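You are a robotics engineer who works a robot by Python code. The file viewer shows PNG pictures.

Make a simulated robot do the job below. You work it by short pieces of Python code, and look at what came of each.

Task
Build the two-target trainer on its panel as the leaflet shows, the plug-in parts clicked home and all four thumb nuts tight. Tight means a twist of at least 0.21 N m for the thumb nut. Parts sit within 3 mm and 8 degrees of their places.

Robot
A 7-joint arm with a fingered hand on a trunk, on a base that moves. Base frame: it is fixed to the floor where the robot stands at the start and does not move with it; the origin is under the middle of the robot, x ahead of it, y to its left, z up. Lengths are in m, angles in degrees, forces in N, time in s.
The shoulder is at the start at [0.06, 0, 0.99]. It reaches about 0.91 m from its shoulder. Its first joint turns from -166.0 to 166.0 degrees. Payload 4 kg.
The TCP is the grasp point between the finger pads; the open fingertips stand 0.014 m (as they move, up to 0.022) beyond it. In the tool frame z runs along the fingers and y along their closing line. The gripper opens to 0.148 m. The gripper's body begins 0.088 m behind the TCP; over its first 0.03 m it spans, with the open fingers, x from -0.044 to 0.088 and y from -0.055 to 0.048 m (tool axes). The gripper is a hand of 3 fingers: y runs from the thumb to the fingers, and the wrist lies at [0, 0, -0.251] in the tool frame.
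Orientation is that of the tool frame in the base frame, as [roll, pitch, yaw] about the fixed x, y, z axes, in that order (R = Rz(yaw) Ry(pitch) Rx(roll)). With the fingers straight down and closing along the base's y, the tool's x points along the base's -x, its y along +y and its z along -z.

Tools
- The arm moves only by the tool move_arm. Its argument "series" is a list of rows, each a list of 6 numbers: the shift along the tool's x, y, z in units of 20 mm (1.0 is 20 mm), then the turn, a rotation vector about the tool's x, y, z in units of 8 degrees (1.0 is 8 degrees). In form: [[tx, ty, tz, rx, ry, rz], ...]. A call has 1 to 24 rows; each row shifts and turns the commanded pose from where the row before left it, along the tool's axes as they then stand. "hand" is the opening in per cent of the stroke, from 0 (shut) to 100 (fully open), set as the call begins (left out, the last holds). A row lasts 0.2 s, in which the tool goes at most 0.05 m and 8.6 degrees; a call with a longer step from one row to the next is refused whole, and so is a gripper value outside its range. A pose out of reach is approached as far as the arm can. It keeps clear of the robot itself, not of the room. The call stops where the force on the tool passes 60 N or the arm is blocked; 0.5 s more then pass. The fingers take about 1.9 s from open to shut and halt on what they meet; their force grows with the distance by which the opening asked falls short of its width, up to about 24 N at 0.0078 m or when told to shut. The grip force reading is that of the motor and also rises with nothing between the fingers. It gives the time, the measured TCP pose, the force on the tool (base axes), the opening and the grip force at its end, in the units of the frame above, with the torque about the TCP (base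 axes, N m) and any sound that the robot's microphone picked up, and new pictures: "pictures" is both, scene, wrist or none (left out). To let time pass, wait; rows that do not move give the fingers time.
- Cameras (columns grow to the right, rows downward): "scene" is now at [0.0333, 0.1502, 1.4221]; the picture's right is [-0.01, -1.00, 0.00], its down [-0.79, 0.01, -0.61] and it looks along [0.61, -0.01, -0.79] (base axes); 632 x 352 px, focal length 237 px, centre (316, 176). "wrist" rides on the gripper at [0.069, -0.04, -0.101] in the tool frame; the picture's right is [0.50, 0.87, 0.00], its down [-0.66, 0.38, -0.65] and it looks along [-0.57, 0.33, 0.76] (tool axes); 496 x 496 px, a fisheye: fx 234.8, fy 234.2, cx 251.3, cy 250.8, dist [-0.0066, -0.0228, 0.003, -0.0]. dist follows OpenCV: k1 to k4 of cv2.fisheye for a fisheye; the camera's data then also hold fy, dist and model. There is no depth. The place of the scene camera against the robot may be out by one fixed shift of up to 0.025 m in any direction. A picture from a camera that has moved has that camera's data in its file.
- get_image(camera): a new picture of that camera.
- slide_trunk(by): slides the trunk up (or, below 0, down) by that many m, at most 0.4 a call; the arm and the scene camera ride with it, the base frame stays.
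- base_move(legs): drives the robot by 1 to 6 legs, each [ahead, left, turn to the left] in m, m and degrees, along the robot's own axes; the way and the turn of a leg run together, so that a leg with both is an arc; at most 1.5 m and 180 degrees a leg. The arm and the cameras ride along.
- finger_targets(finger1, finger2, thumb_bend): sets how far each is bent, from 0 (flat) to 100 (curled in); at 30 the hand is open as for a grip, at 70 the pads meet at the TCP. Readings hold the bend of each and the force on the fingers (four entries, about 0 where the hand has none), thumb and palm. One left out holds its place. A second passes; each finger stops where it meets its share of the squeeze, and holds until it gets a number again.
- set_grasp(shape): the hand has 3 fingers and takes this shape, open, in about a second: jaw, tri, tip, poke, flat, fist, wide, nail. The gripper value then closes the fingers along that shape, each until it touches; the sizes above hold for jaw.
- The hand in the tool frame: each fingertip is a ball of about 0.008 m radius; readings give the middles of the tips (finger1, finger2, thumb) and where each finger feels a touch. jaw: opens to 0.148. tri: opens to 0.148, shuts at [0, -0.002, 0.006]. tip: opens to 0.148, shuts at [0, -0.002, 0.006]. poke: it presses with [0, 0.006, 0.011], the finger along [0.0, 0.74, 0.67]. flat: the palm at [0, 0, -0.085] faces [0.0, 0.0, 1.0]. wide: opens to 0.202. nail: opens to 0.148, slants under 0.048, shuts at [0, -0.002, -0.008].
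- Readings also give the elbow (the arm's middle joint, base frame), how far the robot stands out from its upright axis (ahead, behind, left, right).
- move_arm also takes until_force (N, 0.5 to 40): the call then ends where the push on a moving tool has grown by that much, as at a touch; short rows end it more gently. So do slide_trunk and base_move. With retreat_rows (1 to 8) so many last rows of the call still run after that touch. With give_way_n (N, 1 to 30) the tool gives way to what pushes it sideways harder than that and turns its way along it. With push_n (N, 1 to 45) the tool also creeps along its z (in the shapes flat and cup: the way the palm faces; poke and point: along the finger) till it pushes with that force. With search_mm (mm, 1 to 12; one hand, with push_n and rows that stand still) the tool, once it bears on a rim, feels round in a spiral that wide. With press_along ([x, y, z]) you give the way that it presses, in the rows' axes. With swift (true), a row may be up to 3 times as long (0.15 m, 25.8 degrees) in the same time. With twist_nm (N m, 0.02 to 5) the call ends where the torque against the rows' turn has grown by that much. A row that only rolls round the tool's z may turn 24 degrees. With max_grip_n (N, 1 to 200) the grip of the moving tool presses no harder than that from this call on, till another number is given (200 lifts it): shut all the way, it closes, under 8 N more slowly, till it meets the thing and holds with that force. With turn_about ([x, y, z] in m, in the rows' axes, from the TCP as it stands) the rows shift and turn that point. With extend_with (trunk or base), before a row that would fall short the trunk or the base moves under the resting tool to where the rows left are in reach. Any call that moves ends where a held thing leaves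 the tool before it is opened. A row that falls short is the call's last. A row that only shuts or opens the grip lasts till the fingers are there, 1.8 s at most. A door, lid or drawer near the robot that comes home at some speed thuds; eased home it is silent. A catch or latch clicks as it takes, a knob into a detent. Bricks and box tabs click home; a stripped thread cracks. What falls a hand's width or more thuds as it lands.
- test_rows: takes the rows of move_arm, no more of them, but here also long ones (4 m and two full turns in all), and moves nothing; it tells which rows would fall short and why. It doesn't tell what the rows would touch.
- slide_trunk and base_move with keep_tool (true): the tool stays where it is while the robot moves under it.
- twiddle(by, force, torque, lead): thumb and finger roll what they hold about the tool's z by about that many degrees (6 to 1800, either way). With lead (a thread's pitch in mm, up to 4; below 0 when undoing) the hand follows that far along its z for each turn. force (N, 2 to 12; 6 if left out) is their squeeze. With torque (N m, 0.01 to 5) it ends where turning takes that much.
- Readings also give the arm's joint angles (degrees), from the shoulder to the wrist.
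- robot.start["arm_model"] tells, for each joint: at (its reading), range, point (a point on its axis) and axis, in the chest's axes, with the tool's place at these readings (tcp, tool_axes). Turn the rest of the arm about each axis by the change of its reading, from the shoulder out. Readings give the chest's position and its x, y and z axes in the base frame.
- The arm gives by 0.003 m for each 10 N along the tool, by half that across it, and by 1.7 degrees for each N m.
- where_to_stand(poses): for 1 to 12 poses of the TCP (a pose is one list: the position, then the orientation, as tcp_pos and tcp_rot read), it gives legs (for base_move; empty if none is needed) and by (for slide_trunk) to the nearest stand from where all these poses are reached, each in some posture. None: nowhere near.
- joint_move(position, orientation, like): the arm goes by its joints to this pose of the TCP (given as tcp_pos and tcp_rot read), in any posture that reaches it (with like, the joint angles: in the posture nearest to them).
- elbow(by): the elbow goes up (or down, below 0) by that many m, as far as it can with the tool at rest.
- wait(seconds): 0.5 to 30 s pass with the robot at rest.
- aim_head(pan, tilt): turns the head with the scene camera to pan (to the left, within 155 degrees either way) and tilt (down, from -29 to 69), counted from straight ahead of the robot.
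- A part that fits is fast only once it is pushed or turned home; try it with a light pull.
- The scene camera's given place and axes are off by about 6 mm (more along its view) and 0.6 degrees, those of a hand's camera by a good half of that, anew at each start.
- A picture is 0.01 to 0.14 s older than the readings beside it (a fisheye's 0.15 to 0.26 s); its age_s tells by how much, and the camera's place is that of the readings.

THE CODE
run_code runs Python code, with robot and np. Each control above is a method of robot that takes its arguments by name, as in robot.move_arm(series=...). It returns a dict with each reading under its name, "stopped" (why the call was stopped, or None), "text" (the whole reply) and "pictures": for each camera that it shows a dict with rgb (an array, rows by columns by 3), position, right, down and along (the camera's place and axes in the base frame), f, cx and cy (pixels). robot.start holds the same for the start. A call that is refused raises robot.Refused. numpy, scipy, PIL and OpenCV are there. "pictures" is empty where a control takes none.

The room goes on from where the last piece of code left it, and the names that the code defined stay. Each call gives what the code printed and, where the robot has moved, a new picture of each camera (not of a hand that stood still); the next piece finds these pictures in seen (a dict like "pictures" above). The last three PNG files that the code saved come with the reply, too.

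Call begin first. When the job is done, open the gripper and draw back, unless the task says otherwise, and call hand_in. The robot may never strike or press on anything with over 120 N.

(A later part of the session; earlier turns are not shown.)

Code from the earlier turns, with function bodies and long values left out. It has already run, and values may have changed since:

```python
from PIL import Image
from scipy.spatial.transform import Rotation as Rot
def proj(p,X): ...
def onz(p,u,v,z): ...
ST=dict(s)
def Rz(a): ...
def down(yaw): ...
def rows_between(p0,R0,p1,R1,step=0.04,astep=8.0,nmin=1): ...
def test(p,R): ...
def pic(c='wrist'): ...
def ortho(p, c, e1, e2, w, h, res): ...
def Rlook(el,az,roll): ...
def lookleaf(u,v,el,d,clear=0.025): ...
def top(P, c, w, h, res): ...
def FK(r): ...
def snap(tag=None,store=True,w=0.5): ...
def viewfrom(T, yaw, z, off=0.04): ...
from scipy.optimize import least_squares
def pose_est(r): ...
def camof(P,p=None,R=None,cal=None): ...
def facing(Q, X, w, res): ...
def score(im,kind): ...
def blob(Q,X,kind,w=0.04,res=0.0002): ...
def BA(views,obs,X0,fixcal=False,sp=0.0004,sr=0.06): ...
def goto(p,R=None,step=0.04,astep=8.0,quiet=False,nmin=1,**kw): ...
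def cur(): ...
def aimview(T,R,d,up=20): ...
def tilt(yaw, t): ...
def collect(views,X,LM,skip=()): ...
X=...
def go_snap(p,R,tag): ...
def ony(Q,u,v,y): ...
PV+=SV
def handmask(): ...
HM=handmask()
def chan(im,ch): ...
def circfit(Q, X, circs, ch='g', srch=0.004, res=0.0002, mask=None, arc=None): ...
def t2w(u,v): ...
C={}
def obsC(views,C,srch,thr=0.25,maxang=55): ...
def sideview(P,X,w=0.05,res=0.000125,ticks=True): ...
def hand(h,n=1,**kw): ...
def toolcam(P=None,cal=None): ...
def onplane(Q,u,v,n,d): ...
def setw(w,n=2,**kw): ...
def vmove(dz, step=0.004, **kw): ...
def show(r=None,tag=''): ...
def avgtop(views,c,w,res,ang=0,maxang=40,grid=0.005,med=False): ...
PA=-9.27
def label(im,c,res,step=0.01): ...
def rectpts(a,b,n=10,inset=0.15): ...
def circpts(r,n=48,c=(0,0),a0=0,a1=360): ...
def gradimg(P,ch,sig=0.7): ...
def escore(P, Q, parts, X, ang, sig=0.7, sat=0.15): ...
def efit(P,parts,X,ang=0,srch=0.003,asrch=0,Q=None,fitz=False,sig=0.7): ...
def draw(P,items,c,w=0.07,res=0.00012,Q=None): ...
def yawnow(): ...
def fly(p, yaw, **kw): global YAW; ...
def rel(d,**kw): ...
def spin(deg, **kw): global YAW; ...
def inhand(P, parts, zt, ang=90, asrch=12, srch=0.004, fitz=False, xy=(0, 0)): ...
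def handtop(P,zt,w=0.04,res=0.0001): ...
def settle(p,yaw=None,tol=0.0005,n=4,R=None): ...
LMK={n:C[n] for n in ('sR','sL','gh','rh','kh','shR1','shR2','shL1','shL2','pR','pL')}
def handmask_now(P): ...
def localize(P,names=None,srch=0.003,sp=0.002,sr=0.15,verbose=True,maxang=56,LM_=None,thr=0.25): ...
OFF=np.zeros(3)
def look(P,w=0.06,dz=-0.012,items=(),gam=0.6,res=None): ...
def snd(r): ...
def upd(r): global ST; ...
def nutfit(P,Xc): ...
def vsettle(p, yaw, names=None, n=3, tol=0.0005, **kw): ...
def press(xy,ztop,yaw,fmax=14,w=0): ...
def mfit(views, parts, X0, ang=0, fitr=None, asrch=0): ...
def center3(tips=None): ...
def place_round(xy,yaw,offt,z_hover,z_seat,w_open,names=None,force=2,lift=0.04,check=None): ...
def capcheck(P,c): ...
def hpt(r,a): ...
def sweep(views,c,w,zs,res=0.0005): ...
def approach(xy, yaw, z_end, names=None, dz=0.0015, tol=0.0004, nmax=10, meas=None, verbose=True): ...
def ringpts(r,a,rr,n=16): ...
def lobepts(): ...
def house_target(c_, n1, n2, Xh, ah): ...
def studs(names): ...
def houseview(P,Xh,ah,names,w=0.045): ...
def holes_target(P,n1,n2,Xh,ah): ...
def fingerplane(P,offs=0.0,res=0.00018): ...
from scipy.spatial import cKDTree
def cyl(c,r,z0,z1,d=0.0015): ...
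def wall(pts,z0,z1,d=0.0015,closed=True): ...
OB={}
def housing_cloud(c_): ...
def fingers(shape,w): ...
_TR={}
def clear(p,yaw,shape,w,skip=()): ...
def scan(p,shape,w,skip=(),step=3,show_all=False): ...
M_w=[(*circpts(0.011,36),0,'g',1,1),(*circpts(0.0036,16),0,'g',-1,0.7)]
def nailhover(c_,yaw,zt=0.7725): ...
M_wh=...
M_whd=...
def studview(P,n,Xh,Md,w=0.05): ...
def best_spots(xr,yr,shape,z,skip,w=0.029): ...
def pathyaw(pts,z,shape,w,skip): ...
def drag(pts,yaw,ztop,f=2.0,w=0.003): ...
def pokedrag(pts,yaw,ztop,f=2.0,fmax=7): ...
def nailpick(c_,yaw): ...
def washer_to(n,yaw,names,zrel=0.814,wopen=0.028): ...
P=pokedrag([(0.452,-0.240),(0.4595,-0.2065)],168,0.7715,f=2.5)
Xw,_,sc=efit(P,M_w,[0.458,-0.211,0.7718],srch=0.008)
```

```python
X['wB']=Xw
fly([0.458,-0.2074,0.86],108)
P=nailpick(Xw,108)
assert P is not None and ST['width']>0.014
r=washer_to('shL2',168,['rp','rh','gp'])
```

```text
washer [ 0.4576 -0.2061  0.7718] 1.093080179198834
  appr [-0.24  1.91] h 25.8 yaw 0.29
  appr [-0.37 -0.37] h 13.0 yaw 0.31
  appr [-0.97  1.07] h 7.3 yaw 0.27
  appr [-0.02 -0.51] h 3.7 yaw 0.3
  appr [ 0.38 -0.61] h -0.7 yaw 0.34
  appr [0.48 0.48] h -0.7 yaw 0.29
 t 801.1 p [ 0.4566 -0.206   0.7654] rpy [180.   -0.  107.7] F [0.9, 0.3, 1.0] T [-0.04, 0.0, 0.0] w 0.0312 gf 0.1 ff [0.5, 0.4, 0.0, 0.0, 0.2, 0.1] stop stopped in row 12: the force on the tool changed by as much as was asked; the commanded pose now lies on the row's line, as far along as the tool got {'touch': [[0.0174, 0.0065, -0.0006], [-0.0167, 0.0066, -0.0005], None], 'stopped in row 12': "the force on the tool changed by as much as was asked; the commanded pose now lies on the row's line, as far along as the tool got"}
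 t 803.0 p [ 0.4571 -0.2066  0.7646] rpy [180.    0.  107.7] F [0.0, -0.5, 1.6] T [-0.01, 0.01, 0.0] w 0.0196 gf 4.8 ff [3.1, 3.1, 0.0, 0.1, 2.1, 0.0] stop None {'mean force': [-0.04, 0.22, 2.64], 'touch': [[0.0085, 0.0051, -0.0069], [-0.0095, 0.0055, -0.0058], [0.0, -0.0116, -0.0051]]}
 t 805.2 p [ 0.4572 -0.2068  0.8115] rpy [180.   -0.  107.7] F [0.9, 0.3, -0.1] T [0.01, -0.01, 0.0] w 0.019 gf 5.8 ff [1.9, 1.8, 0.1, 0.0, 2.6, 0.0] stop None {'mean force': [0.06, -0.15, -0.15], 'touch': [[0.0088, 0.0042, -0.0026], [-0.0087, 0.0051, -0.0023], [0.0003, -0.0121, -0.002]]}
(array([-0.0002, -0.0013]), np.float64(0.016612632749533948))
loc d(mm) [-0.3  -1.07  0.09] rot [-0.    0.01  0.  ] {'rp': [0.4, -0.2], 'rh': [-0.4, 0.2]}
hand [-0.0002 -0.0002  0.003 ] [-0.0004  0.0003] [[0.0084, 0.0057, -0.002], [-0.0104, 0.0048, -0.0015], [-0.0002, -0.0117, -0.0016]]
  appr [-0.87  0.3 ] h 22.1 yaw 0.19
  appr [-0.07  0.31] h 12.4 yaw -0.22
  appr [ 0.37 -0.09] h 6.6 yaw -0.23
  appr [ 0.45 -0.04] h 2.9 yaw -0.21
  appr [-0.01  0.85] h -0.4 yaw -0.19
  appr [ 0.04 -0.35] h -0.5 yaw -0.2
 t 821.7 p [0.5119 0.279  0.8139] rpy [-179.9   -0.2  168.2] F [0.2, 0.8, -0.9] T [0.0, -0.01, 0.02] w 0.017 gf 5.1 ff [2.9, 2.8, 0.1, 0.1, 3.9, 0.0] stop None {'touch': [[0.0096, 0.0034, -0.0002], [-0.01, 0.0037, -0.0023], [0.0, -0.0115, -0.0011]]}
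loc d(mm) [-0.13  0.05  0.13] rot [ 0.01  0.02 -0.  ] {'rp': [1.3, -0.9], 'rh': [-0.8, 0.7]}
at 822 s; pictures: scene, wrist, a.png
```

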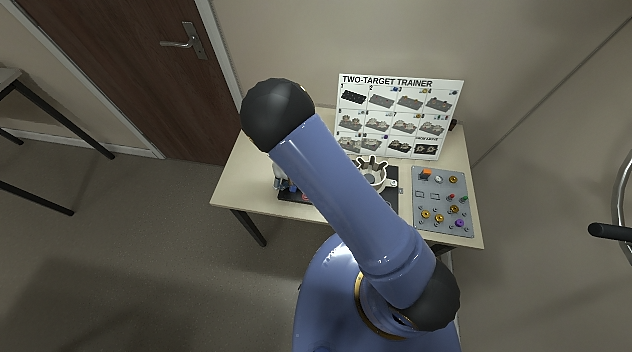

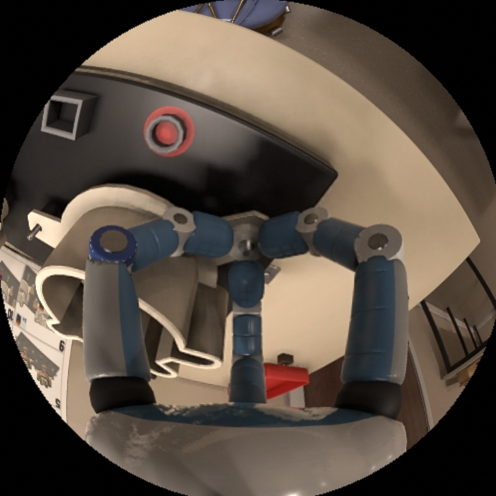

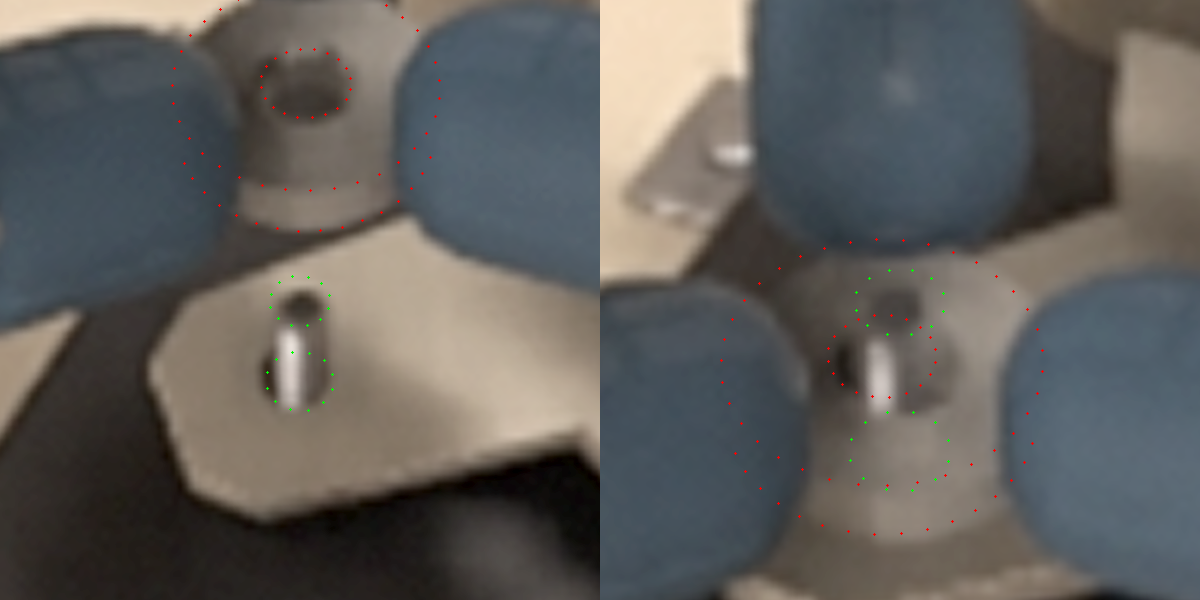

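```python
setw(0.028); vmove(0.035,0.005); P=snap(store=False); localize(P,names=['rp','rh'])
im0=studview(P,'shL2',np.array([0,0,0.1]),[],0.06); vmove(0.045,0.02)
OB.pop('wB')
fly([0.47,0.0,0.895],155); fly([0.53,-0.27,0.885],145)
P=pokedrag([(0.5533,-0.2777),(0.5505,-0.268),(0.543,-0.260),(0.531,-0.255)],145,0.776,f=2.5)
Xw,_,sc=efit(P,M_w,[0.535,-0.258,0.7718],srch=0.008); print(Xw,sc)
Image.fromarray(np.hstack([im0,draw(P,[(M_w,Xw,0,(255,0,0))],[0.542,-0.265,0.772],0.1,0.1/600.01)[:600]])).save('a.png')
print(scan([*Xw[:2],0.766],'nail',0.030,['wD']))
```

```text
loc d(mm) [ 0.54 -0.62  0.12] rot [0.   0.01 0.01] {'rp': [0.4, -0.2], 'rh': [-0.4, 0.2]}
 t 839.2 p [ 0.5533 -0.2805  0.7897] rpy [179.8   0.1 144.9] F [0.1, -0.3, -1.0] T [-0.01, 0.04, 0.02] w 0.0 gf 0.0 ff [0.0, 0.0, 0.0, 0.0, 0.1, 0.0] stop stopped in row 11: the force on the tool changed by as much as was asked; the commanded pose now lies on the row's line, as far along as the tool got {'stopped in row 11': "the force on the tool changed by as much as was asked; the commanded pose now lies on the row's line, as far along as the tool got"}
 t 840.2 p [ 0.5524 -0.281   0.7881] rpy [179.8   0.  144.9] F [0.1, -1.2, 3.0] T [0.01, 0.02, 0.0] w 0.0 gf 0.1 ff [0.0, 0.1, 0.1, 0.0, 2.4, 0.0] stop None {'mean force': [0.06, -0.24, 0.69], 'touch': [None, None, [-0.0005, 0.001, 0.0153]]}
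[ 0.5509 -0.2754  0.79  ] [1.3, -4.4, 5.0] [None, None, [-0.0029, 0.0008, 0.0153]] None
[ 0.5473 -0.2682  0.7906] [1.2, -0.2, 2.6] [None, None, [-0.0047, 0.0018, 0.015]] None
[ 0.5429 -0.2637  0.7895] [0.5, 0.5, -0.1] None None
[ 0.5364 -0.2606  0.7871] [0.8, -1.2, 3.5] [None, None, [-0.0042, 0.0023, 0.0147]] None
[ 0.5284 -0.2582  0.7871] [0.2, -0.3, 1.7] [None, None, [-0.0054, 0.0012, 0.0151]] None
[ 0.5372 -0.2652  0.7718] 1.3761524865260872
(36, np.float64(-1.1), 'h3')
at 852 s; pictures: scene, wrist, a.png
```

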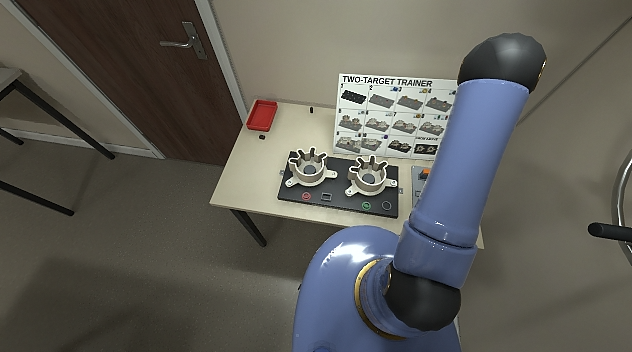

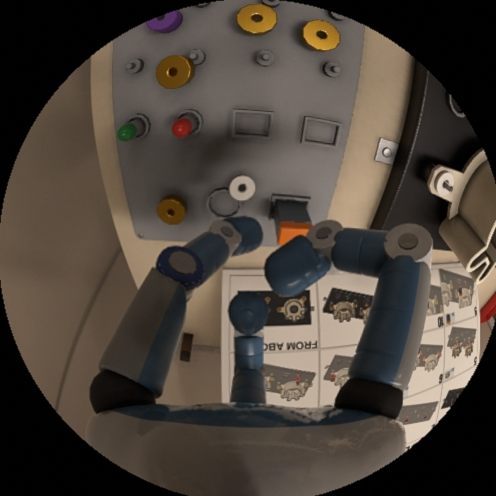

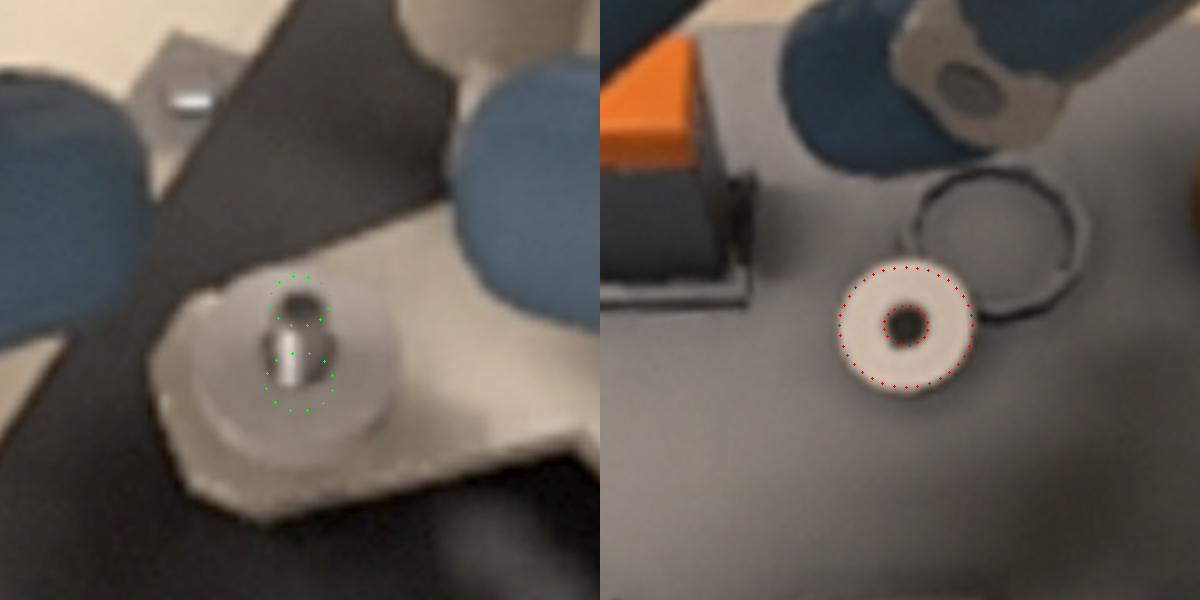

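```python
P=pokedrag([(0.5368,-0.265),(0.528,-0.2555)],145,0.7735,f=2.5)
Xw,_,sc=efit(P,M_w,[0.53,-0.257,0.7718],srch=0.008); print(Xw,sc)
Image.fromarray(draw(P,[(M_w,Xw,0,(255,0,0))],[0.535,-0.26,0.772],0.08,0.00016)).save('a.png')
print(scan([*Xw[:2],0.766],'nail',0.030,['wD']))
# clearance at the left housing's inner stud, with the hand tilted
def clearR(p,R,shape,w,skip=(),S=None):
    S=fingers(shape,w) if S is None else S; pts=[]
    for a_ in (-90,30,150):
        d=hpt(1,a_); pts.append(np.c_[S[:,0]*d[0],S[:,0]*d[1],S[:,1]])
    pts=np.vstack(pts)@R.T+p; rad=np.tile(S[:,2],3); out={}
    for n in ('HR','HL'):
        if n not in _TR or _TR[n][0] is not OB[n]: _TR[n]=(OB[n],cKDTree(OB[n]))
        out[n]=(_TR[n][1].query(pts)[0]-rad).min()
    return min(out.values()),out
S=C['shL1']['X']
for z in (0.815,0.82,0.823):
  for t in (0,5,8):
    res=[]
    for az in (range(0,360,30) if t else [0]):
        for y in range(20,50,2):
            R=Rot.from_rotvec(np.radians(t)*np.array([-np.sin(np.radians(az)),np.cos(np.radians(az)),0])).as_matrix()@down(y)
            res.append((round(clearR([S[0],S[1],z],R,'nail',0.024)[0]*1000,1),az,y))
    print(z,t,max(res))
```

```text
t 857.9 p [ 0.5352 -0.2666  0.7896] rpy [179.8  -0.2 145. ] F [-1.1, -0.2, 1.0] T [0.01, 0.01, 0.01] w 0.0 gf 0.1 ff [0.0, 0.0, 0.0, 0.0, 0.4, 0.1] stop stopped in row 8: the force on the tool changed by as much as was asked; the commanded pose now lies on the row's line, as far along as the tool got {'touch': [None, None, [-0.0039, 0.0021, 0.0144]], 'stopped in row 8': "the force on the tool changed by as much as was asked; the commanded pose now lies on the row's line, as far along as the tool got"}
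 t 858.9 p [ 0.5352 -0.2669  0.7897] rpy [179.8  -0.2 145. ] F [-0.9, 1.4, 2.4] T [0.01, 0.01, 0.0] w 0.0 gf 0.1 ff [0.0, 0.1, 0.0, 0.0, 2.8, 0.0] stop None {'mean force': [-0.12, 0.07, 2.2], 'touch': [None, None, [-0.0048, 0.002, 0.0143]]}
[ 0.5307 -0.2613  0.7865] [0.2, -0.4, 2.5] [None, None, [-0.0024, 0.0032, 0.0133]] None
[ 0.5262 -0.2568  0.786 ] [0.4, -0.1, 1.9] [None, None, [-0.0013, 0.0011, 0.0145]] None
[ 0.5325 -0.2617  0.7718] 1.3682999300976322
(39, np.float64(2.1), 'h3')
0.815 0 (np.float64(-2.0), 0, 32)
0.815 5 (np.float64(0.5), 180, 32)
0.815 8 (np.float64(2.3), 180, 32)
0.82 0 (np.float64(-1.4), 0, 32)
0.82 5 (np.float64(0.9), 180, 32)
0.82 8 (np.float64(2.3), 180, 32)
0.823 0 (np.float64(-0.8), 0, 32)
0.823 5 (np.float64(1.1), 180, 32)
0.823 8 (np.float64(2.3), 180, 32)
at 866 s; pictures: scene, wrist, a.png
```

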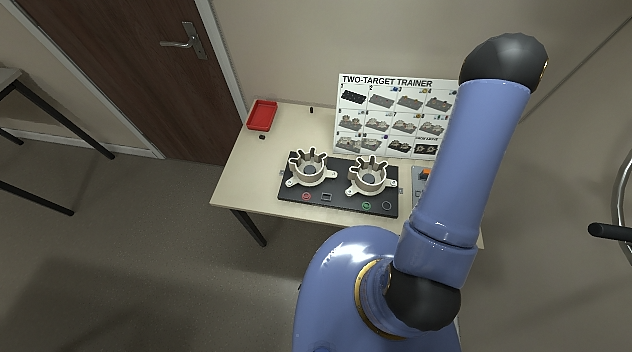

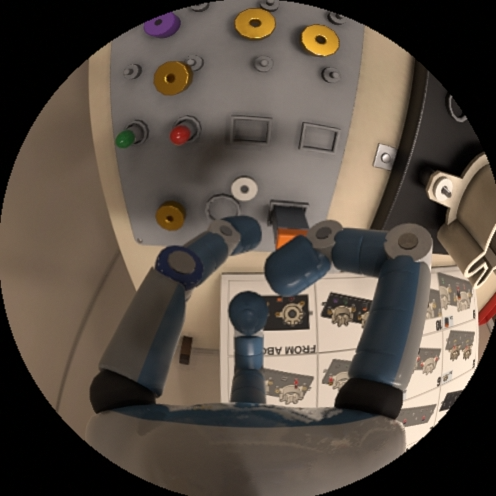

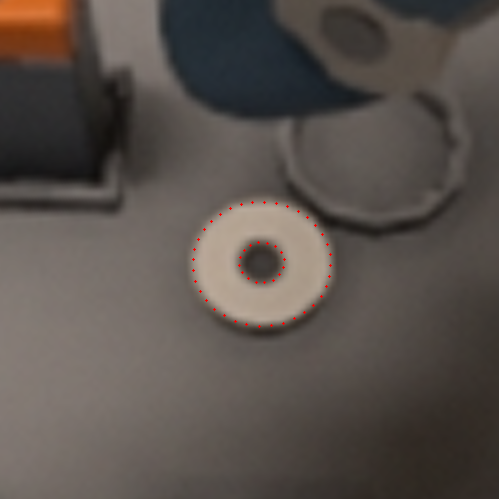

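```python
X['wD']=Xw
fly([0.5325,-0.2617,0.86],159)
P=nailpick(Xw,159)
assert P is not None and ST['width']>0.014
def lean(t,az): return Rot.from_rotvec(np.radians(t)*np.array([-np.sin(np.radians(az)),np.cos(np.radians(az)),0])).as_matrix()
def approachR(xy,Rt,z_end,names,dz=0.004,tol=0.0005,nmax=7):
    last=None
    for i in range(nmax):
        P=snap(store=False); o=localize(P,names=names,verbose=False); pm,Rm=o if o else cur()
        e=np.array([xy[0]-pm[0],xy[1]-pm[1],0]); h=pm[2]-z_end
        print('  appr',np.round(e[:2]*1000,2),'h',round(h*1000,1),ST.get('mean force'),np.round(ST['finger forces'],1))
        if (h<0.0006 and np.abs(e).max()<tol) or i==nmax-1: break
        g=np.ones(3)
        if last is not None: g[:2]=np.where((np.abs(e[:2]-last[:2])<0.0002)&(np.abs(e[:2])>tol*0.8),1.6,1.0)
        last=e.copy(); e=e*g; e[2]=-min(max(h,0),max(dz,h*0.45))
        p0,R0=cur(); Rn=Rt@Rm.T@R0 if Rot.from_matrix(Rm.T@Rt).magnitude()>np.radians(0.35) else R0
        r=upd(robot.move_arm(series=rows_between(p0,R0,p0+e,Rn,0.003),until_force=2))
        if r['stopped']: show(); break
    return P
S=C['shL1']['X']; Rt=lean(4,180)@down(152); print(Rt[:,2])
vmove(0.89-cur()[0][2],0.02); fly([S[0],S[1],0.89],152); goto([S[0],S[1],0.862],Rt,step=0.01)
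P=snap(store=False); names=['rp','rh','gp','gh']; localize(P,names=names)
c3=center3()[0]; Xh=inhand(P,M_wh,0.003,0,0,srch=0.002)[0]; print('hand',Xh,c3,ST.get('touch'))
e=np.array([0.88,0.475]); k=0.5*(np.array([c3[0],-c3[1]])-Xh[:2])@e; Xh=Xh+np.array([*(e*k),k/0.83])
Image.fromarray(studview(P,'shL1',Xh,M_whd,0.09)).save('a.png')
```

```text
washer [ 0.533  -0.2622  0.7718] 1.3837001935063435
  appr [-1.47  0.1 ] h 24.7 yaw -0.44
  appr [ 1.08 -0.95] h 14.5 yaw 0.06
  appr [ 0.06 -0.86] h 7.3 yaw 0.09
  appr [-0.41  0.2 ] h 2.8 yaw 0.1
  appr [-0.51  0.12] h -0.3 yaw 0.11
 t 880.8 p [ 0.5329 -0.262   0.7652] rpy [-179.8   -0.1  158.9] F [-0.3, 0.4, 1.0] T [-0.03, -0.01, -0.02] w 0.0308 gf 0.1 ff [0.4, 0.3, 0.0, 0.0, 0.3, 0.1] stop stopped in row 12: the force on the tool changed by as much as was asked; the commanded pose now lies on the row's line, as far along as the tool got {'touch': [[0.0145, 0.0119, 0.0003], None, [0.0002, -0.0236, -0.0001]], 'stopped in row 12': "the force on the tool changed by as much as was asked; the commanded pose now lies on the row's line, as far along as the tool got"}
 t 882.8 p [ 0.5319 -0.2628  0.7644] rpy [-179.8   -0.1  158.9] F [0.2, 1.1, 2.4] T [-0.03, -0.03, 0.02] w 0.0197 gf 5.3 ff [3.4, 3.4, 0.0, 0.0, 3.2, 0.0] stop None {'mean force': [-0.12, 0.2, 2.82], 'touch': [[0.0099, 0.0045, -0.0056], [-0.0088, 0.0053, -0.0064], [-0.0002, -0.0112, -0.0053]]}
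 t 885.0 p [ 0.531  -0.2619  0.812 ] rpy [-179.7   -0.1  158.9] F [0.4, -1.1, 0.7] T [-0.02, 0.01, -0.01] w 0.0184 gf 4.9 ff [3.0, 2.9, 0.0, 0.0, 2.8, 0.0] stop None {'mean force': [-0.23, 0.37, -0.22], 'touch': [[0.0096, 0.0052, -0.0022], [-0.0094, 0.0055, -0.0023], [-0.0003, -0.0105, -0.0019]]}
(array([ 0.0006, -0.0001]), np.float64(0.016291730493221527))
[ 0.0698  0.     -0.9976]
 t 889.8 pos [0.5508, 0.1184, 0.865] rot [177.8, 3.4, 151.9] F [0.4, 0.2, 0.0] T [0.03, -0.02, -0.01] w 0.0181 gf 5.3 stop None 
loc d(mm) [-0.56  0.07 -0.04] rot [0.   0.01 0.  ] {'rp': [1.1, -0.3], 'rh': [-0.8, 0.3]}
hand [-0.0005 -0.      0.003 ] [ 0.0008 -0.    ] [[0.0091, 0.005, -0.0022], [-0.0095, 0.006, -0.0024], [-0.0003, -0.0115, -0.0016]]
at 890 s; pictures: scene, wrist, a.png
```

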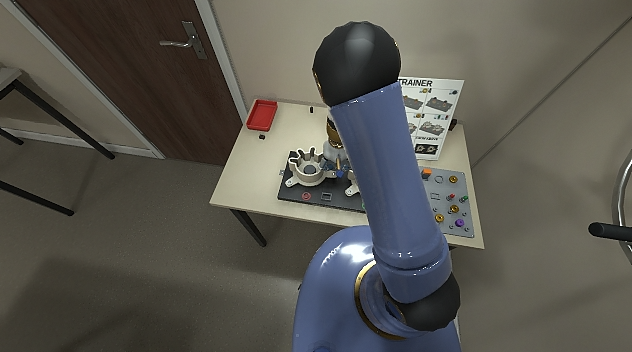

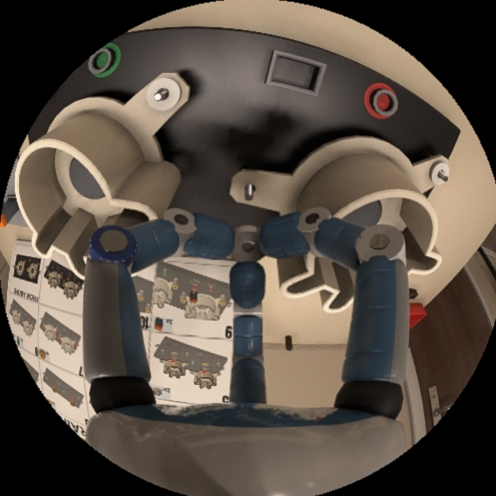

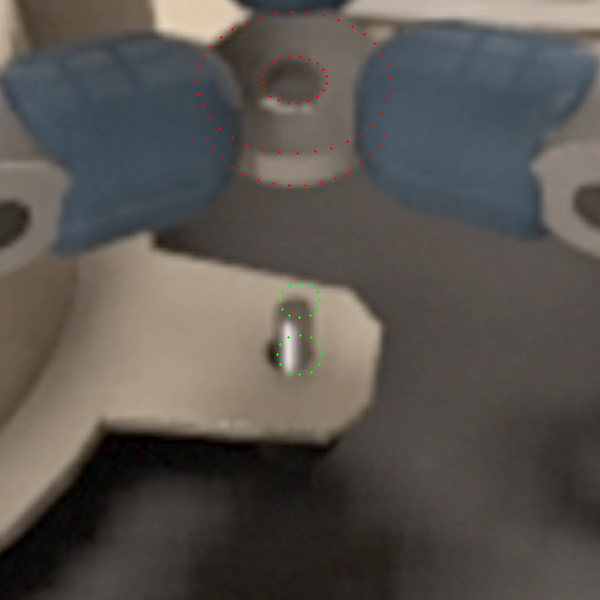

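```python
sw0=np.array([0.4605,0.1435,0.795])
ims=[]
for z in (0.790,0.794,0.798): ims.append(avgtop(PV,[sw0[0],sw0[1],z],0.05,0.000125,ang=PA,maxang=42))
for n in ('gh','rh','kh'): ims.append(avgtop(PV,[*C[n]['X'][:2],0.7905 if n!='kh' else 0.7874],0.05,0.000125,ang=PA,maxang=42))
Image.fromarray(np.vstack([np.hstack(ims[:3]),np.hstack(ims[3:])])).save('a.png')
def vis(views,X_,maxang=45):
    out=[]
    for P_ in views:
        Q=camof(P_); d=np.array(X_)-Q['position']; uv=proj(Q,X_).astype(int)
        if np.degrees(np.arccos(-d[2]/np.linalg.norm(d)))<maxang and np.linalg.norm(d)<0.26 and 25<uv.min() and uv.max()<470 and HM[uv[1]-22:uv[1]+22,uv[0]-22:uv[0]+22].all(): out.append(P_)
    return out
zs=np.arange(0.780,0.803,0.001)
for n,c_,w in (('sw',sw0,0.04),('gh',C['gh']['X'],0.024),('rh',C['rh']['X'],0.024),('kh',C['kh']['X'],0.038)):
    v=vis(PV,c_); sc=sweep(v,c_,w,zs,0.0003); print(n,len(v),zs[np.argmax(sc)],sc)
```

```text
sw 7 0.797 [ 0.047  0.049  0.044  0.036  0.035  0.045  0.062  0.072  0.064  0.034 -0.006 -0.028 -0.004  0.074  0.188  0.312  0.418  0.473  0.453  0.364  0.236  0.112
  0.024 -0.019]
gh 8 0.789 [ 0.006 -0.005 -0.01   0.017  0.091  0.205  0.335  0.442  0.501  0.507  0.473  0.407  0.315  0.209  0.116  0.052  0.013 -0.013 -0.03  -0.037 -0.037 -0.03
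 -0.018 -0.007]
rh 5 0.789 [ 0.036  0.027  0.013  0.028  0.099  0.218  0.351  0.455  0.511  0.521  0.497  0.439  0.347  0.235  0.127  0.044 -0.009 -0.04  -0.055 -0.057 -0.05  -0.038
 -0.021 -0.001]
kh 7 0.787 [ 0.08   0.137  0.214  0.307  0.408  0.502  0.575  0.614  0.61   0.56   0.473  0.364  0.249  0.149  0.074  0.027 -0.001 -0.015 -0.022 -0.026 -0.029 -0.031
 -0.034 -0.034]
at 890 s; pictures: a.png
```

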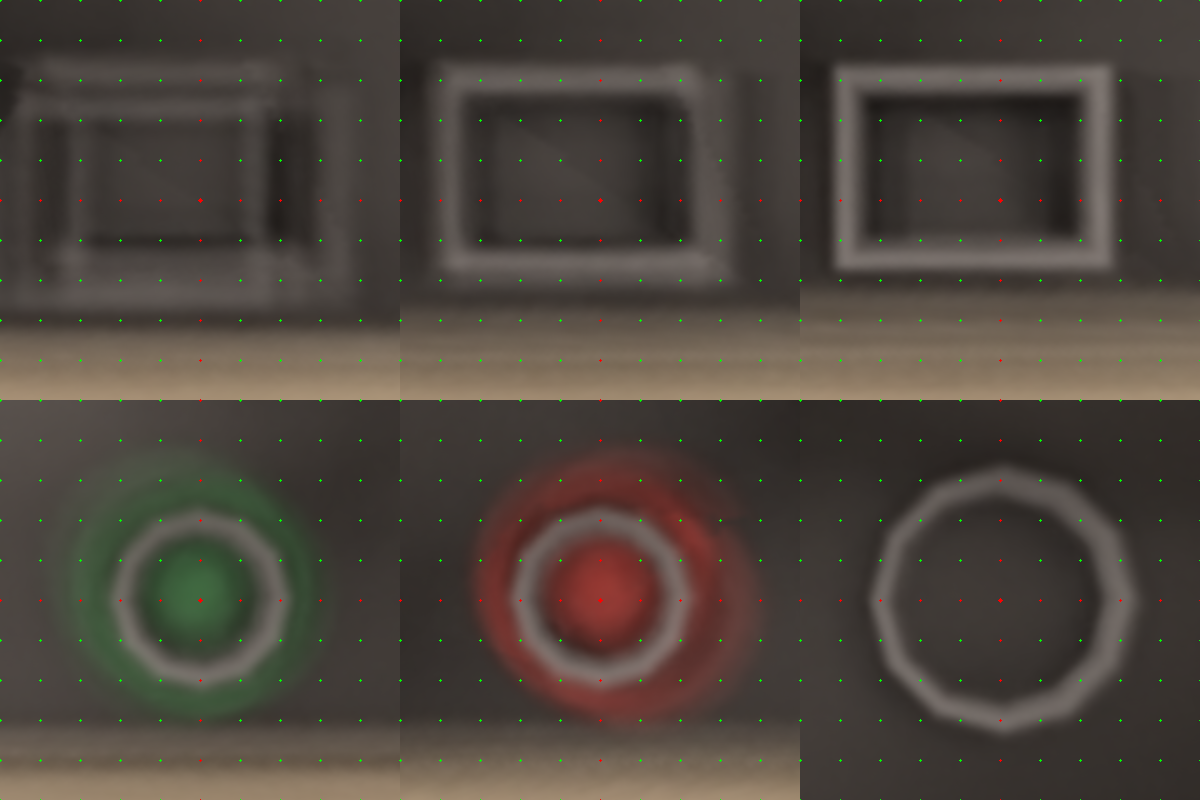

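```python
M_sw=[(*rectpts(0.035,0.0257,12),0,'g',1,1),(*rectpts(0.0285,0.019,10),0,'g',-1,0.7)]
Xs,as_,sc=mfit(vis(PV,sw0),M_sw,[0.4651,0.1461,0.798],PA+90,asrch=1); print('sw',Xs,as_-90,sc); SW=Xs
for n,cc,z in (('gh',[(0.011,1),(0.0078,-1)],0.79),('rh',[(0.011,1),(0.0078,-1)],0.79),('kh',[(0.0162,1),(0.0132,-1)],0.788)):
    Mx=[(*circpts(cc[0][0]),0,'g',1,1),(*circpts(cc[1][0]),0,'g',-1,0.7)]
    Xn,_,sc=mfit(vis(PV,C[n]['X']),Mx,[*C[n]['X'][:2],z]); print(n,Xn,C[n]['X'],sc)
    LMK[n]=dict(X=Xn,parts=Mx,ang=0)
LMK['sw']=dict(X=SW,parts=M_sw,ang=PA+90)
_circfit=circfit
def localize(P,names=None,srch=0.003,sp=0.002,sr=0.12,verbose=True,maxang=56,thr=0.25):
    p0,R0=pose_est(P['r']); P['mask']=handmask_now(P); p,R=(p0+OFF,R0); pp=p.copy()
    for it in range(2):
        Q=camof(P,p,R); obs=[]
        for n in (names or LMK):
            c=LMK[n]; d=c['X']-Q['position']
            if np.degrees(np.arccos(-d[2]/np.linalg.norm(d)))>maxang or np.linalg.norm(d)>0.3: continue
            if 'parts' in c:
                pts=c['parts'][0][0]@Rz(c['ang'])[:2,:2].T+c['X'][:2]; uv=proj(Q,np.c_[pts,np.full(len(pts),c['X'][2])]).round().astype(int)
                if uv.min()<0 or uv.max()>495 or P['mask'][uv[:,1],uv[:,0]].mean()<0.85: continue
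                Xm,_,sc=efit(P,c['parts'],c['X'],c['ang'],0.002 if it==0 else 0.001,0,Q=Q)
                if sc>0.3: obs.append((n,proj(Q,Xm)))
            else:
                o=circfit(Q,c['X'],c['c'],c.get('ch','g'),srch if it==0 else 0.0015,mask=P['mask'])
                if o is not None and o[1]>thr: obs.append((n,proj(Q,o[0])))
        if not obs: print('no landmarks'); return None
        def f(x):
            Q=camof(P,pp+x[:3],Rot.from_rotvec(x[3:]).as_matrix()@R0)
            return np.concatenate([(proj(Q,LMK[n]['X'])-uv)/0.3 for n,uv in obs]+[x[:3]/[sp,sp,0.001],x[3:]/np.radians(sr)])
        sol=least_squares(f,np.zeros(6),loss='soft_l1',x_scale=0.001); p=pp+sol.x[:3]; R=Rot.from_rotvec(sol.x[3:]).as_matrix()@R0
    P['pose']=(p,R)
    if verbose: print('loc d(mm)',np.round((p-p0)*1000,2),'rot',np.round(np.degrees(sol.x[3:]),2),{n:np.round(sol.fun[2*i:2*i+2]*0.3,1).tolist() for i,(n,_) in enumerate(obs)})
    return p,R
names=['rh','gh','sw']; localize(P,names=names)
im0=studview(P,'shL1',Xh,M_whd,0.07)
hb=Rt@down(0).T@(Xh+[0,0,-0.004])
P=approachR(S[:2]-hb[:2],Rt,0.828,names); show()
Image.fromarray(np.hstack([im0,studview(P,'shL1',Xh,M_whd,0.04)])).save('a.png')
```

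```text
sw [0.4649 0.1461 0.7973] -9.30482302738993 1.2138320507846252
gh [0.4379 0.0059 0.7896] [0.4379 0.0059 0.7883] 0.8892639965442741
rh [0.4727 0.2179 0.7898] [0.4725 0.2179 0.7882] 0.8923172064325856
kh [ 0.4368 -0.0636  0.7879] [ 0.4367 -0.0637  0.7874] 1.1672602189464383
loc d(mm) [-0.17 -1.09  0.9 ] rot [ 0.02  0.01 -0.04] {'rh': [0.1, 0.3], 'sw': [-0.1, -0.2]}
  appr [-0.98  0.45] h 37.2 [0.16, 0.17, 0.33] [2.5 2.9 0.  0.1 2.9 0. ]
  appr [-0.89 -1.03] h 20.2 [0.52, 0.08, 0.33] [3.5 3.1 0.  0.  3.1 0. ]
  appr [0.12 0.88] h 9.9 [0.07, -0.02, -0.16] [2.8 3.2 0.  0.  2.8 0. ]
  appr [ 0.05 -0.25] h 6.6 [0.19, 0.19, -0.25] [2.6 3.2 0.  0.1 2.7 0. ]
  appr [-0.09  0.56] h 1.0 [-0.07, 0.06, -0.05] [1.3 1.8 0.  0.  1.9 0. ]
  appr [-0.14 -0.43] h 0.8 [0.17, -0.08, -0.36] [2.2 2.7 0.  0.  2.7 0. ]
  appr [-0.2   0.39] h -0.5 [0.29, 0.06, -0.21] [2.2 3.1 0.  0.  2.8 0. ]
 t 899.4 p [0.5502 0.1206 0.8267] rpy [178.2   3.5 152. ] F [-0.8, 0.0, 0.0] T [-0.02, -0.01, 0.0] w 0.0176 gf 4.4 ff [2.2, 3.1, 0.0, 0.0, 2.8, 0.0] stop None {'mean force': [0.29, 0.06, -0.21], 'touch': [[0.0085, 0.0052, -0.0025], [-0.0095, 0.0045, -0.0018], [-0.0003, -0.0105, -0.0013]]}
at 899 s; pictures: scene, wrist, a.png
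```

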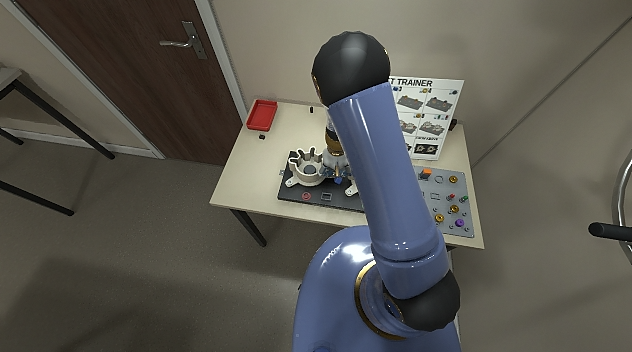

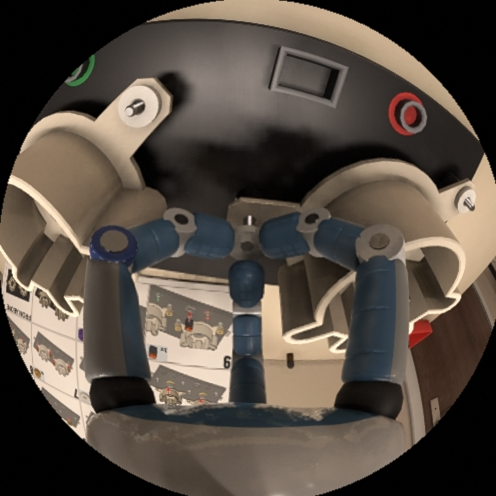

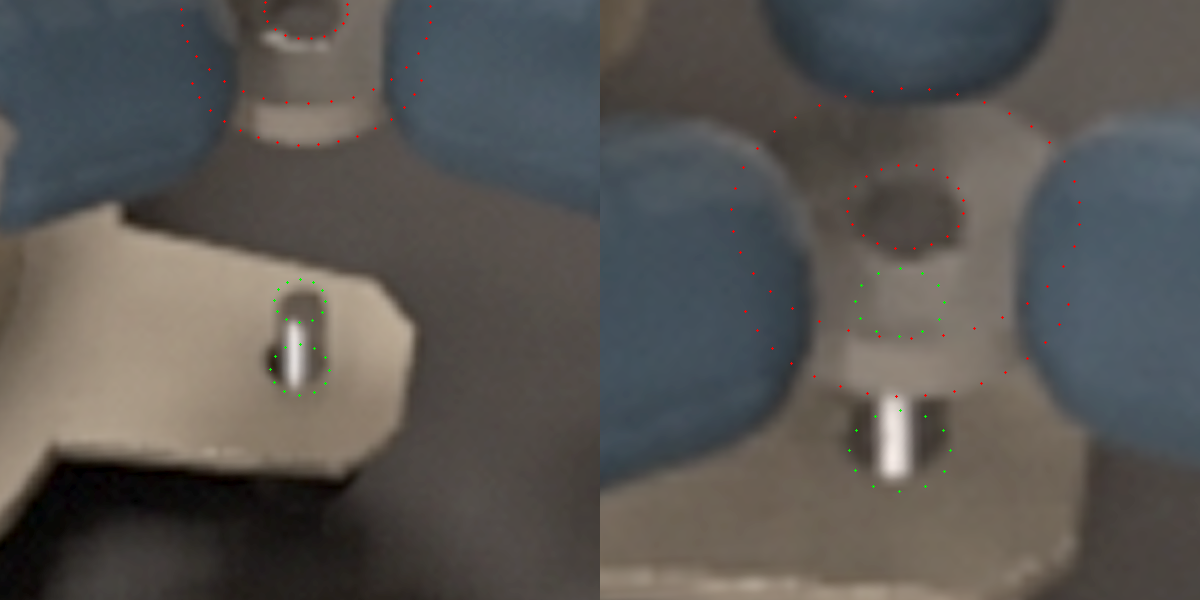

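```python
r=vmove(0.816-cur()[0][2],0.001,until_force=1.5); show()
P=snap(store=False); localize(P,names=names); im0=studview(P,'shL1',Xh,M_whd,0.04); im1=im0
if cur()[0][2]<0.819:
    r=setw(0.0255); show()
    r=vmove(0.045,0.004,until_force=3); show()
    P=snap(store=False); localize(P,names=names); im1=studview(P,'shL1',np.array([0,0,0.1]),[],0.06)
Image.fromarray(np.hstack([im0,im1])).save('a.png')
```

```text
t 901.9 p [0.5504 0.1205 0.8163] rpy [178.2   3.7 152.1] F [-0.5, 0.0, 0.1] T [0.0, 0.01, -0.01] w 0.0169 gf 4.8 ff [3.2, 3.0, 0.0, 0.1, 2.6, 0.0] stop None {'touch': [[0.0095, 0.0058, -0.0007], [-0.0101, 0.0037, -0.0023], [0.0011, -0.0111, -0.0004]]}
loc d(mm) [-0.59 -1.48  0.53] rot [ 0.02  0.   -0.05] {'rh': [-0.0, 0.2], 'sw': [-0.0, -0.2]}
 t 903.5 p [0.5506 0.12   0.8163] rpy [178.2   3.6 152. ] F [-0.1, -0.6, -0.3] T [0.01, 0.02, 0.04] w 0.0245 gf 0.0 ff [0.1, 0.0, 0.0, 0.0, 0.0, 0.0] stop None {'mean force': [0.11, -0.04, -0.24]}
 t 906.3 p [0.5481 0.121  0.861 ] rpy [178.2   3.6 152. ] F [-0.3, 0.7, -0.4] T [0.01, -0.02, 0.01] w 0.0246 gf 0.1 ff [0.1, 0.0, 0.1, 0.0, 0.0, 0.1] stop None {}
loc d(mm) [ 0.72 -0.56  0.94] rot [ 0.02  0.01 -0.04] {'rh': [0.1, 0.3], 'sw': [-0.1, -0.2]}
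at 907 s; pictures: scene, wrist, a.png
```

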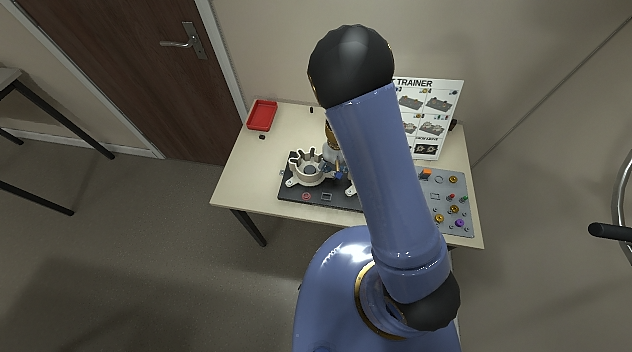

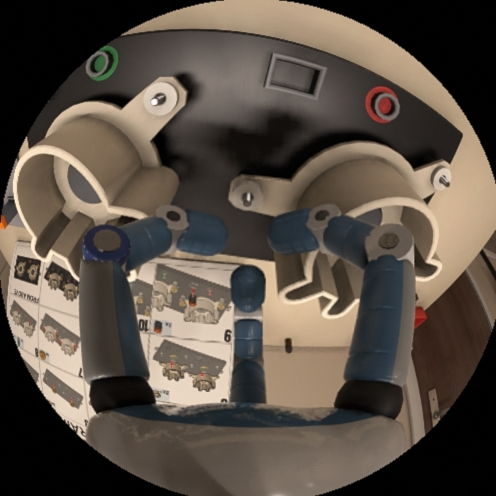

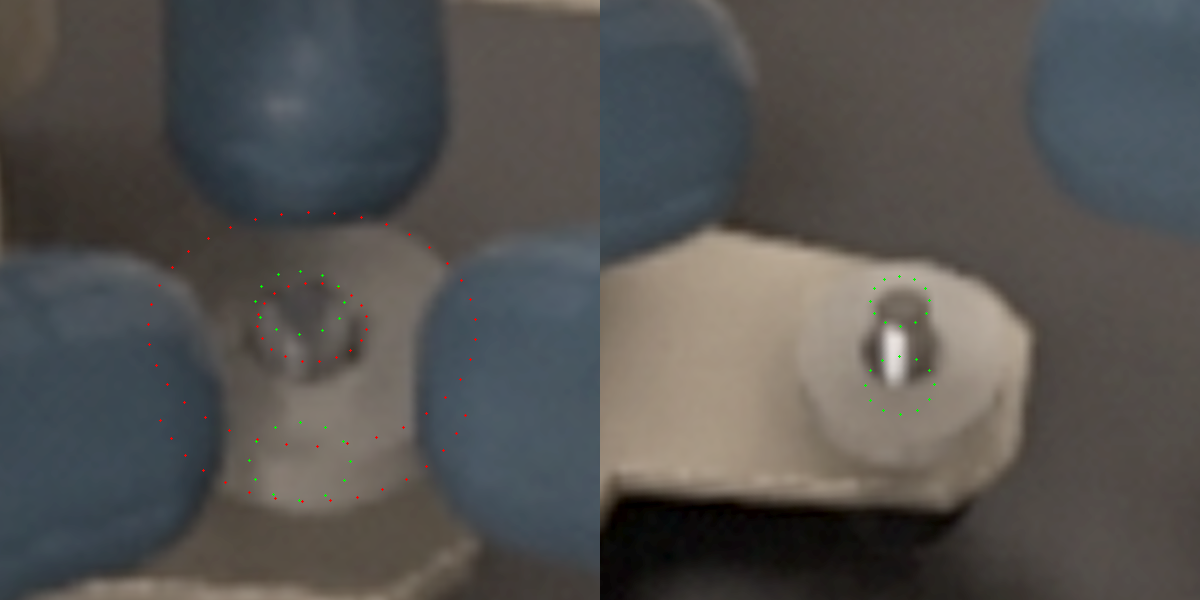

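```python
OB.pop('wD')
vmove(0.035,0.02); goto([0.53,0.05,0.90],down(152),quiet=True); YAW=152
upd(robot.set_grasp(shape='tip')); setw(0.035)
for n in ('n1','n2','n3','n4'): print(n,scan([*X[n][:2],0.784],'tip',0.035,[n]))
M_n=[(*circpts(0.0135,36),0,'yellow',1,1),(*circpts(0.0033,16),0,'g',-1,0.5)]
def nutpos(P,Xc):
    Q=camof(P); o=blob(Q,Xc,'brass'); return onz(Q,*o[0],Xc[2])
def nutpick(n,yaw,zt=0.7835):
    c_=np.array([*X[n][:2],0.7775]); setw(0.035)
    fly([c_[0],c_[1],max(cur()[0][2],0.85)],yaw); fly([c_[0],c_[1],0.822],yaw)
    P=snap(store=False); Xn=nutpos(P,c_); print('nut',Xn)
    Image.fromarray(draw(P,[(M_n,Xn+[0,0,0.005],0,(255,0,0))],Xn+[0,0,0.01],0.1,0.0002)).save('b.png')
    settle([Xn[0],Xn[1],0.808],yaw)
    r=vmove(zt-cur()[0][2],0.002,until_force=2); show()
    if r['stopped'] and cur()[0][2]>zt+0.002: return None
    r=hand(0,2,max_grip_n=8); show(); zg=cur()[0][2]
    vmove(0.03,0.005); vmove(0.02,0.01); P=snap(store=False); show(); print(center3())
    return P,zg
yb=scan([*X['n1'][:2],0.784],'tip',0.035,['n1'])[0]; yb+=120*(yb<90); print(yb)
fly([0.52,-0.2,0.89],yb)
P,zg=nutpick('n1',yb)
M_nh=[(*circpts(0.0035,20),0,'g',0,0.6),(*circpts(0.0135,20,a0=120,a1=300),0,'yellow',1,1),(*circpts(0.0135,12,a0=5,a1=55),-0.0105,'yellow',1,1)]
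M_nhd=[(*circpts(0.0035,20),0,'g',0,0.6),(*circpts(0.0135,40),0,'yellow',1,1),(*circpts(0.0135,20,a0=-40,a1=100),-0.0105,'yellow',1,1)]
Xh,_,sc,Q=inhand(P,M_nh,0.7822-zg,0,0,srch=0.003); print(Xh,sc)
Image.fromarray(draw(P,[(M_nhd,Xh,0,(255,0,0))],Xh+[0,0,-0.005],0.06,0.0001,Q=Q)).save('a.png')
```

```text
n1 (57, np.float64(17.0), 'h3')
n2 (111, np.float64(8.3), 'peg5')
n3 (69, np.float64(1.4), 'peg2')
n4 (9, np.float64(0.2), 'peg1')
177
nut [ 0.5479 -0.3319  0.7775]
 t 922.8 p [ 0.5479 -0.3319  0.7827] rpy [179.9  -0.1 176.7] F [0.6, -0.1, 0.3] T [0.03, 0.0, -0.02] w 0.0342 gf 0.0 ff [0.0, 0.0, 0.1, 0.0, 0.0, 0.0] stop None {}
 t 924.1 p [ 0.5479 -0.3319  0.7827] rpy [179.9  -0.1 176.7] F [-1.1, -0.8, 0.6] T [-0.02, 0.02, 0.02] w 0.0234 gf 5.5 ff [5.9, 6.0, 0.0, 0.1, 5.4, 0.0] stop None {'mean force': [0.07, 0.07, 0.31], 'touch': [[0.0126, 0.007, 0.0057], [-0.012, 0.0074, 0.0055], [-0.0004, -0.0138, 0.0048]]}
 t 927.0 p [ 0.5493 -0.3326  0.8342] rpy [179.9  -0.1 176.7] F [-0.2, -0.7, -1.0] T [0.0, -0.02, -0.01] w 0.0236 gf 5.6 ff [4.4, 5.1, 0.1, 0.0, 4.5, 0.0] stop None {'mean force': [0.31, -0.21, -0.11], 'touch': [[0.0114, 0.0063, 0.0062], [-0.012, 0.0054, 0.0062], [-0.0005, -0.0131, 0.0064]]}
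(array([0.0002, 0.0007]), np.float64(0.019153293831572635))
[ 0.0006 -0.0001 -0.0005] 1.2371193441382076
at 927 s; pictures: scene, wrist, b.png, a.png
```

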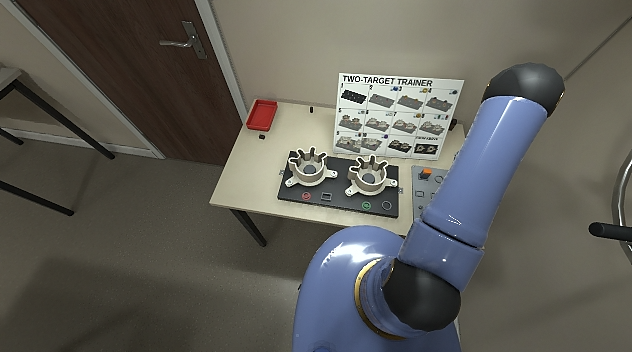

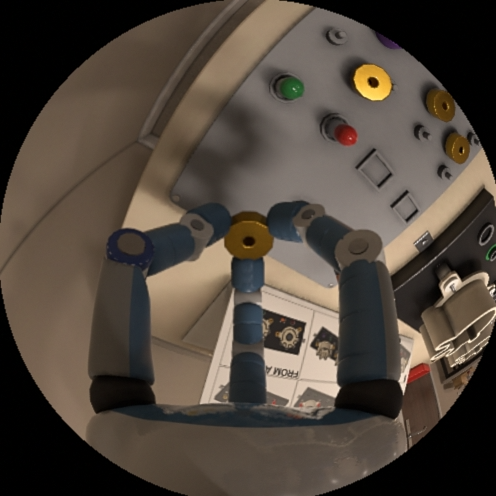

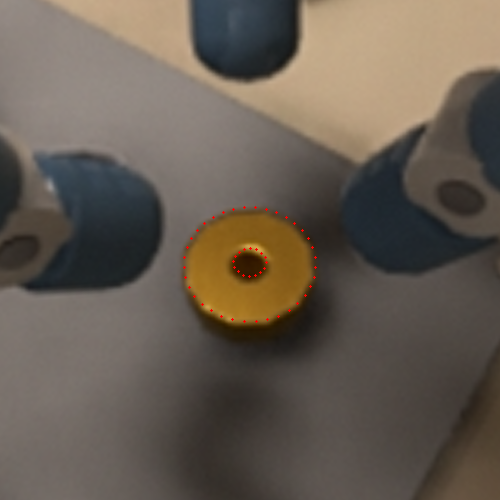

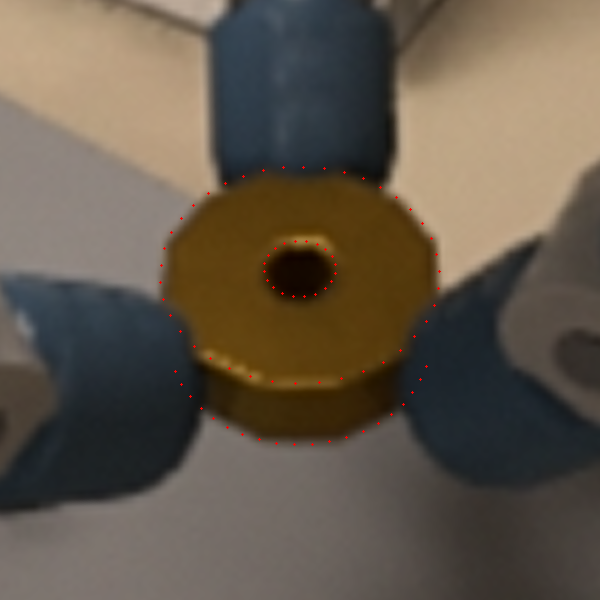

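```python
def nut_to(n,yaw,names,Xh,zg):
    S=C[n]['X']; c3=center3()[0]
    e=np.array([0.88,0.475]); k=0.5*(np.array([c3[0],-c3[1]])-Xh[:2])@e; Xh=Xh+np.array([*(e*k),k/0.83]); print('in hand',Xh)
    vmove(0.895-cur()[0][2],0.02)
    fly([S[0],S[1],0.895],yaw); fly([S[0],S[1],0.865],yaw,step=0.01)
    P=snap(store=False); localize(P,names=names); im0=studview(P,n,Xh,M_nhd,0.07)
    off=Rz(yaw)[:2,:2]@Xh[:2]; ztip=0.821+(zg-0.7645)
    P=approachR(S[:2]-off,down(yaw),ztip+0.003,names,tol=0.0004,nmax=9,dz=0.003)
    r=vmove(-0.012,0.0007,until_force=2); show()
    P=snap(store=False); o=localize(P,names=names); print('pose',o[0],'target',S[:2]-off,'ztip',ztip)
    Image.fromarray(np.hstack([im0,studview(P,n,Xh,M_nhd,0.05)])).save('a.png')
    return r
r=nut_to('shR1',159,['kh','gh'],Xh,zg)
```

```text
in hand [ 0.0003 -0.0002 -0.0009]
loc d(mm) [ 0.96  1.63 -0.38] rot [-0.01 -0.01 -0.  ] {'kh': [0.1, 0.1], 'gh': [-0.1, -0.0]}
  appr [-2.05 -1.23] h 23.2 [-0.36, 0.09, -0.65] [7.1 7.5 0.  0.1 7.  0. ]
  appr [ 0.55 -0.13] h 13.0 [-0.49, 0.32, -0.36] [5.1 5.2 0.  0.  4.7 0.1]
  appr [0.01 0.73] h 6.8 [-0.22, -0.19, -0.76] [5.  5.  0.  0.  4.7 0. ]
  appr [-0.16 -0.5 ] h 3.3 [0.5, 0.0, -0.33] [5.1 4.7 0.1 0.1 4.9 0. ]
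  appr [0.32 0.39] h 0.3 [0.18, 0.03, -0.45] [4.8 5.2 0.  0.  4.2 0. ]
 t 941.5 p [ 0.5142 -0.0941  0.8331] rpy [179.7  -0.  159.1] F [1.2, -0.1, -2.0] T [0.0, -0.02, -0.01] w 0.0239 gf 6.4 ff [5.2, 5.4, 0.0, 0.0, 5.3, 0.1] stop stopped in row 15: the force on the tool changed by as much as was asked; the commanded pose now lies on the row's line, as far along as the tool got {'touch': [[0.0122, 0.0069, 0.0061], [-0.0123, 0.007, 0.0055], [-0.0002, -0.013, 0.0051]], 'stopped in row 15': "the force on the tool changed by as much as was asked; the commanded pose now lies on the row's line, as far along as the tool got"}
loc d(mm) [ 1.17  1.03 -0.51] rot [-0.01 -0.01 -0.01] {'kh': [0.1, 0.0], 'gh': [-0.1, -0.0]}
pose [ 0.5154 -0.0931  0.8325] target [ 0.5154 -0.0934] ztip 0.8392188291059612
at 942 s; pictures: scene, wrist, a.png
```

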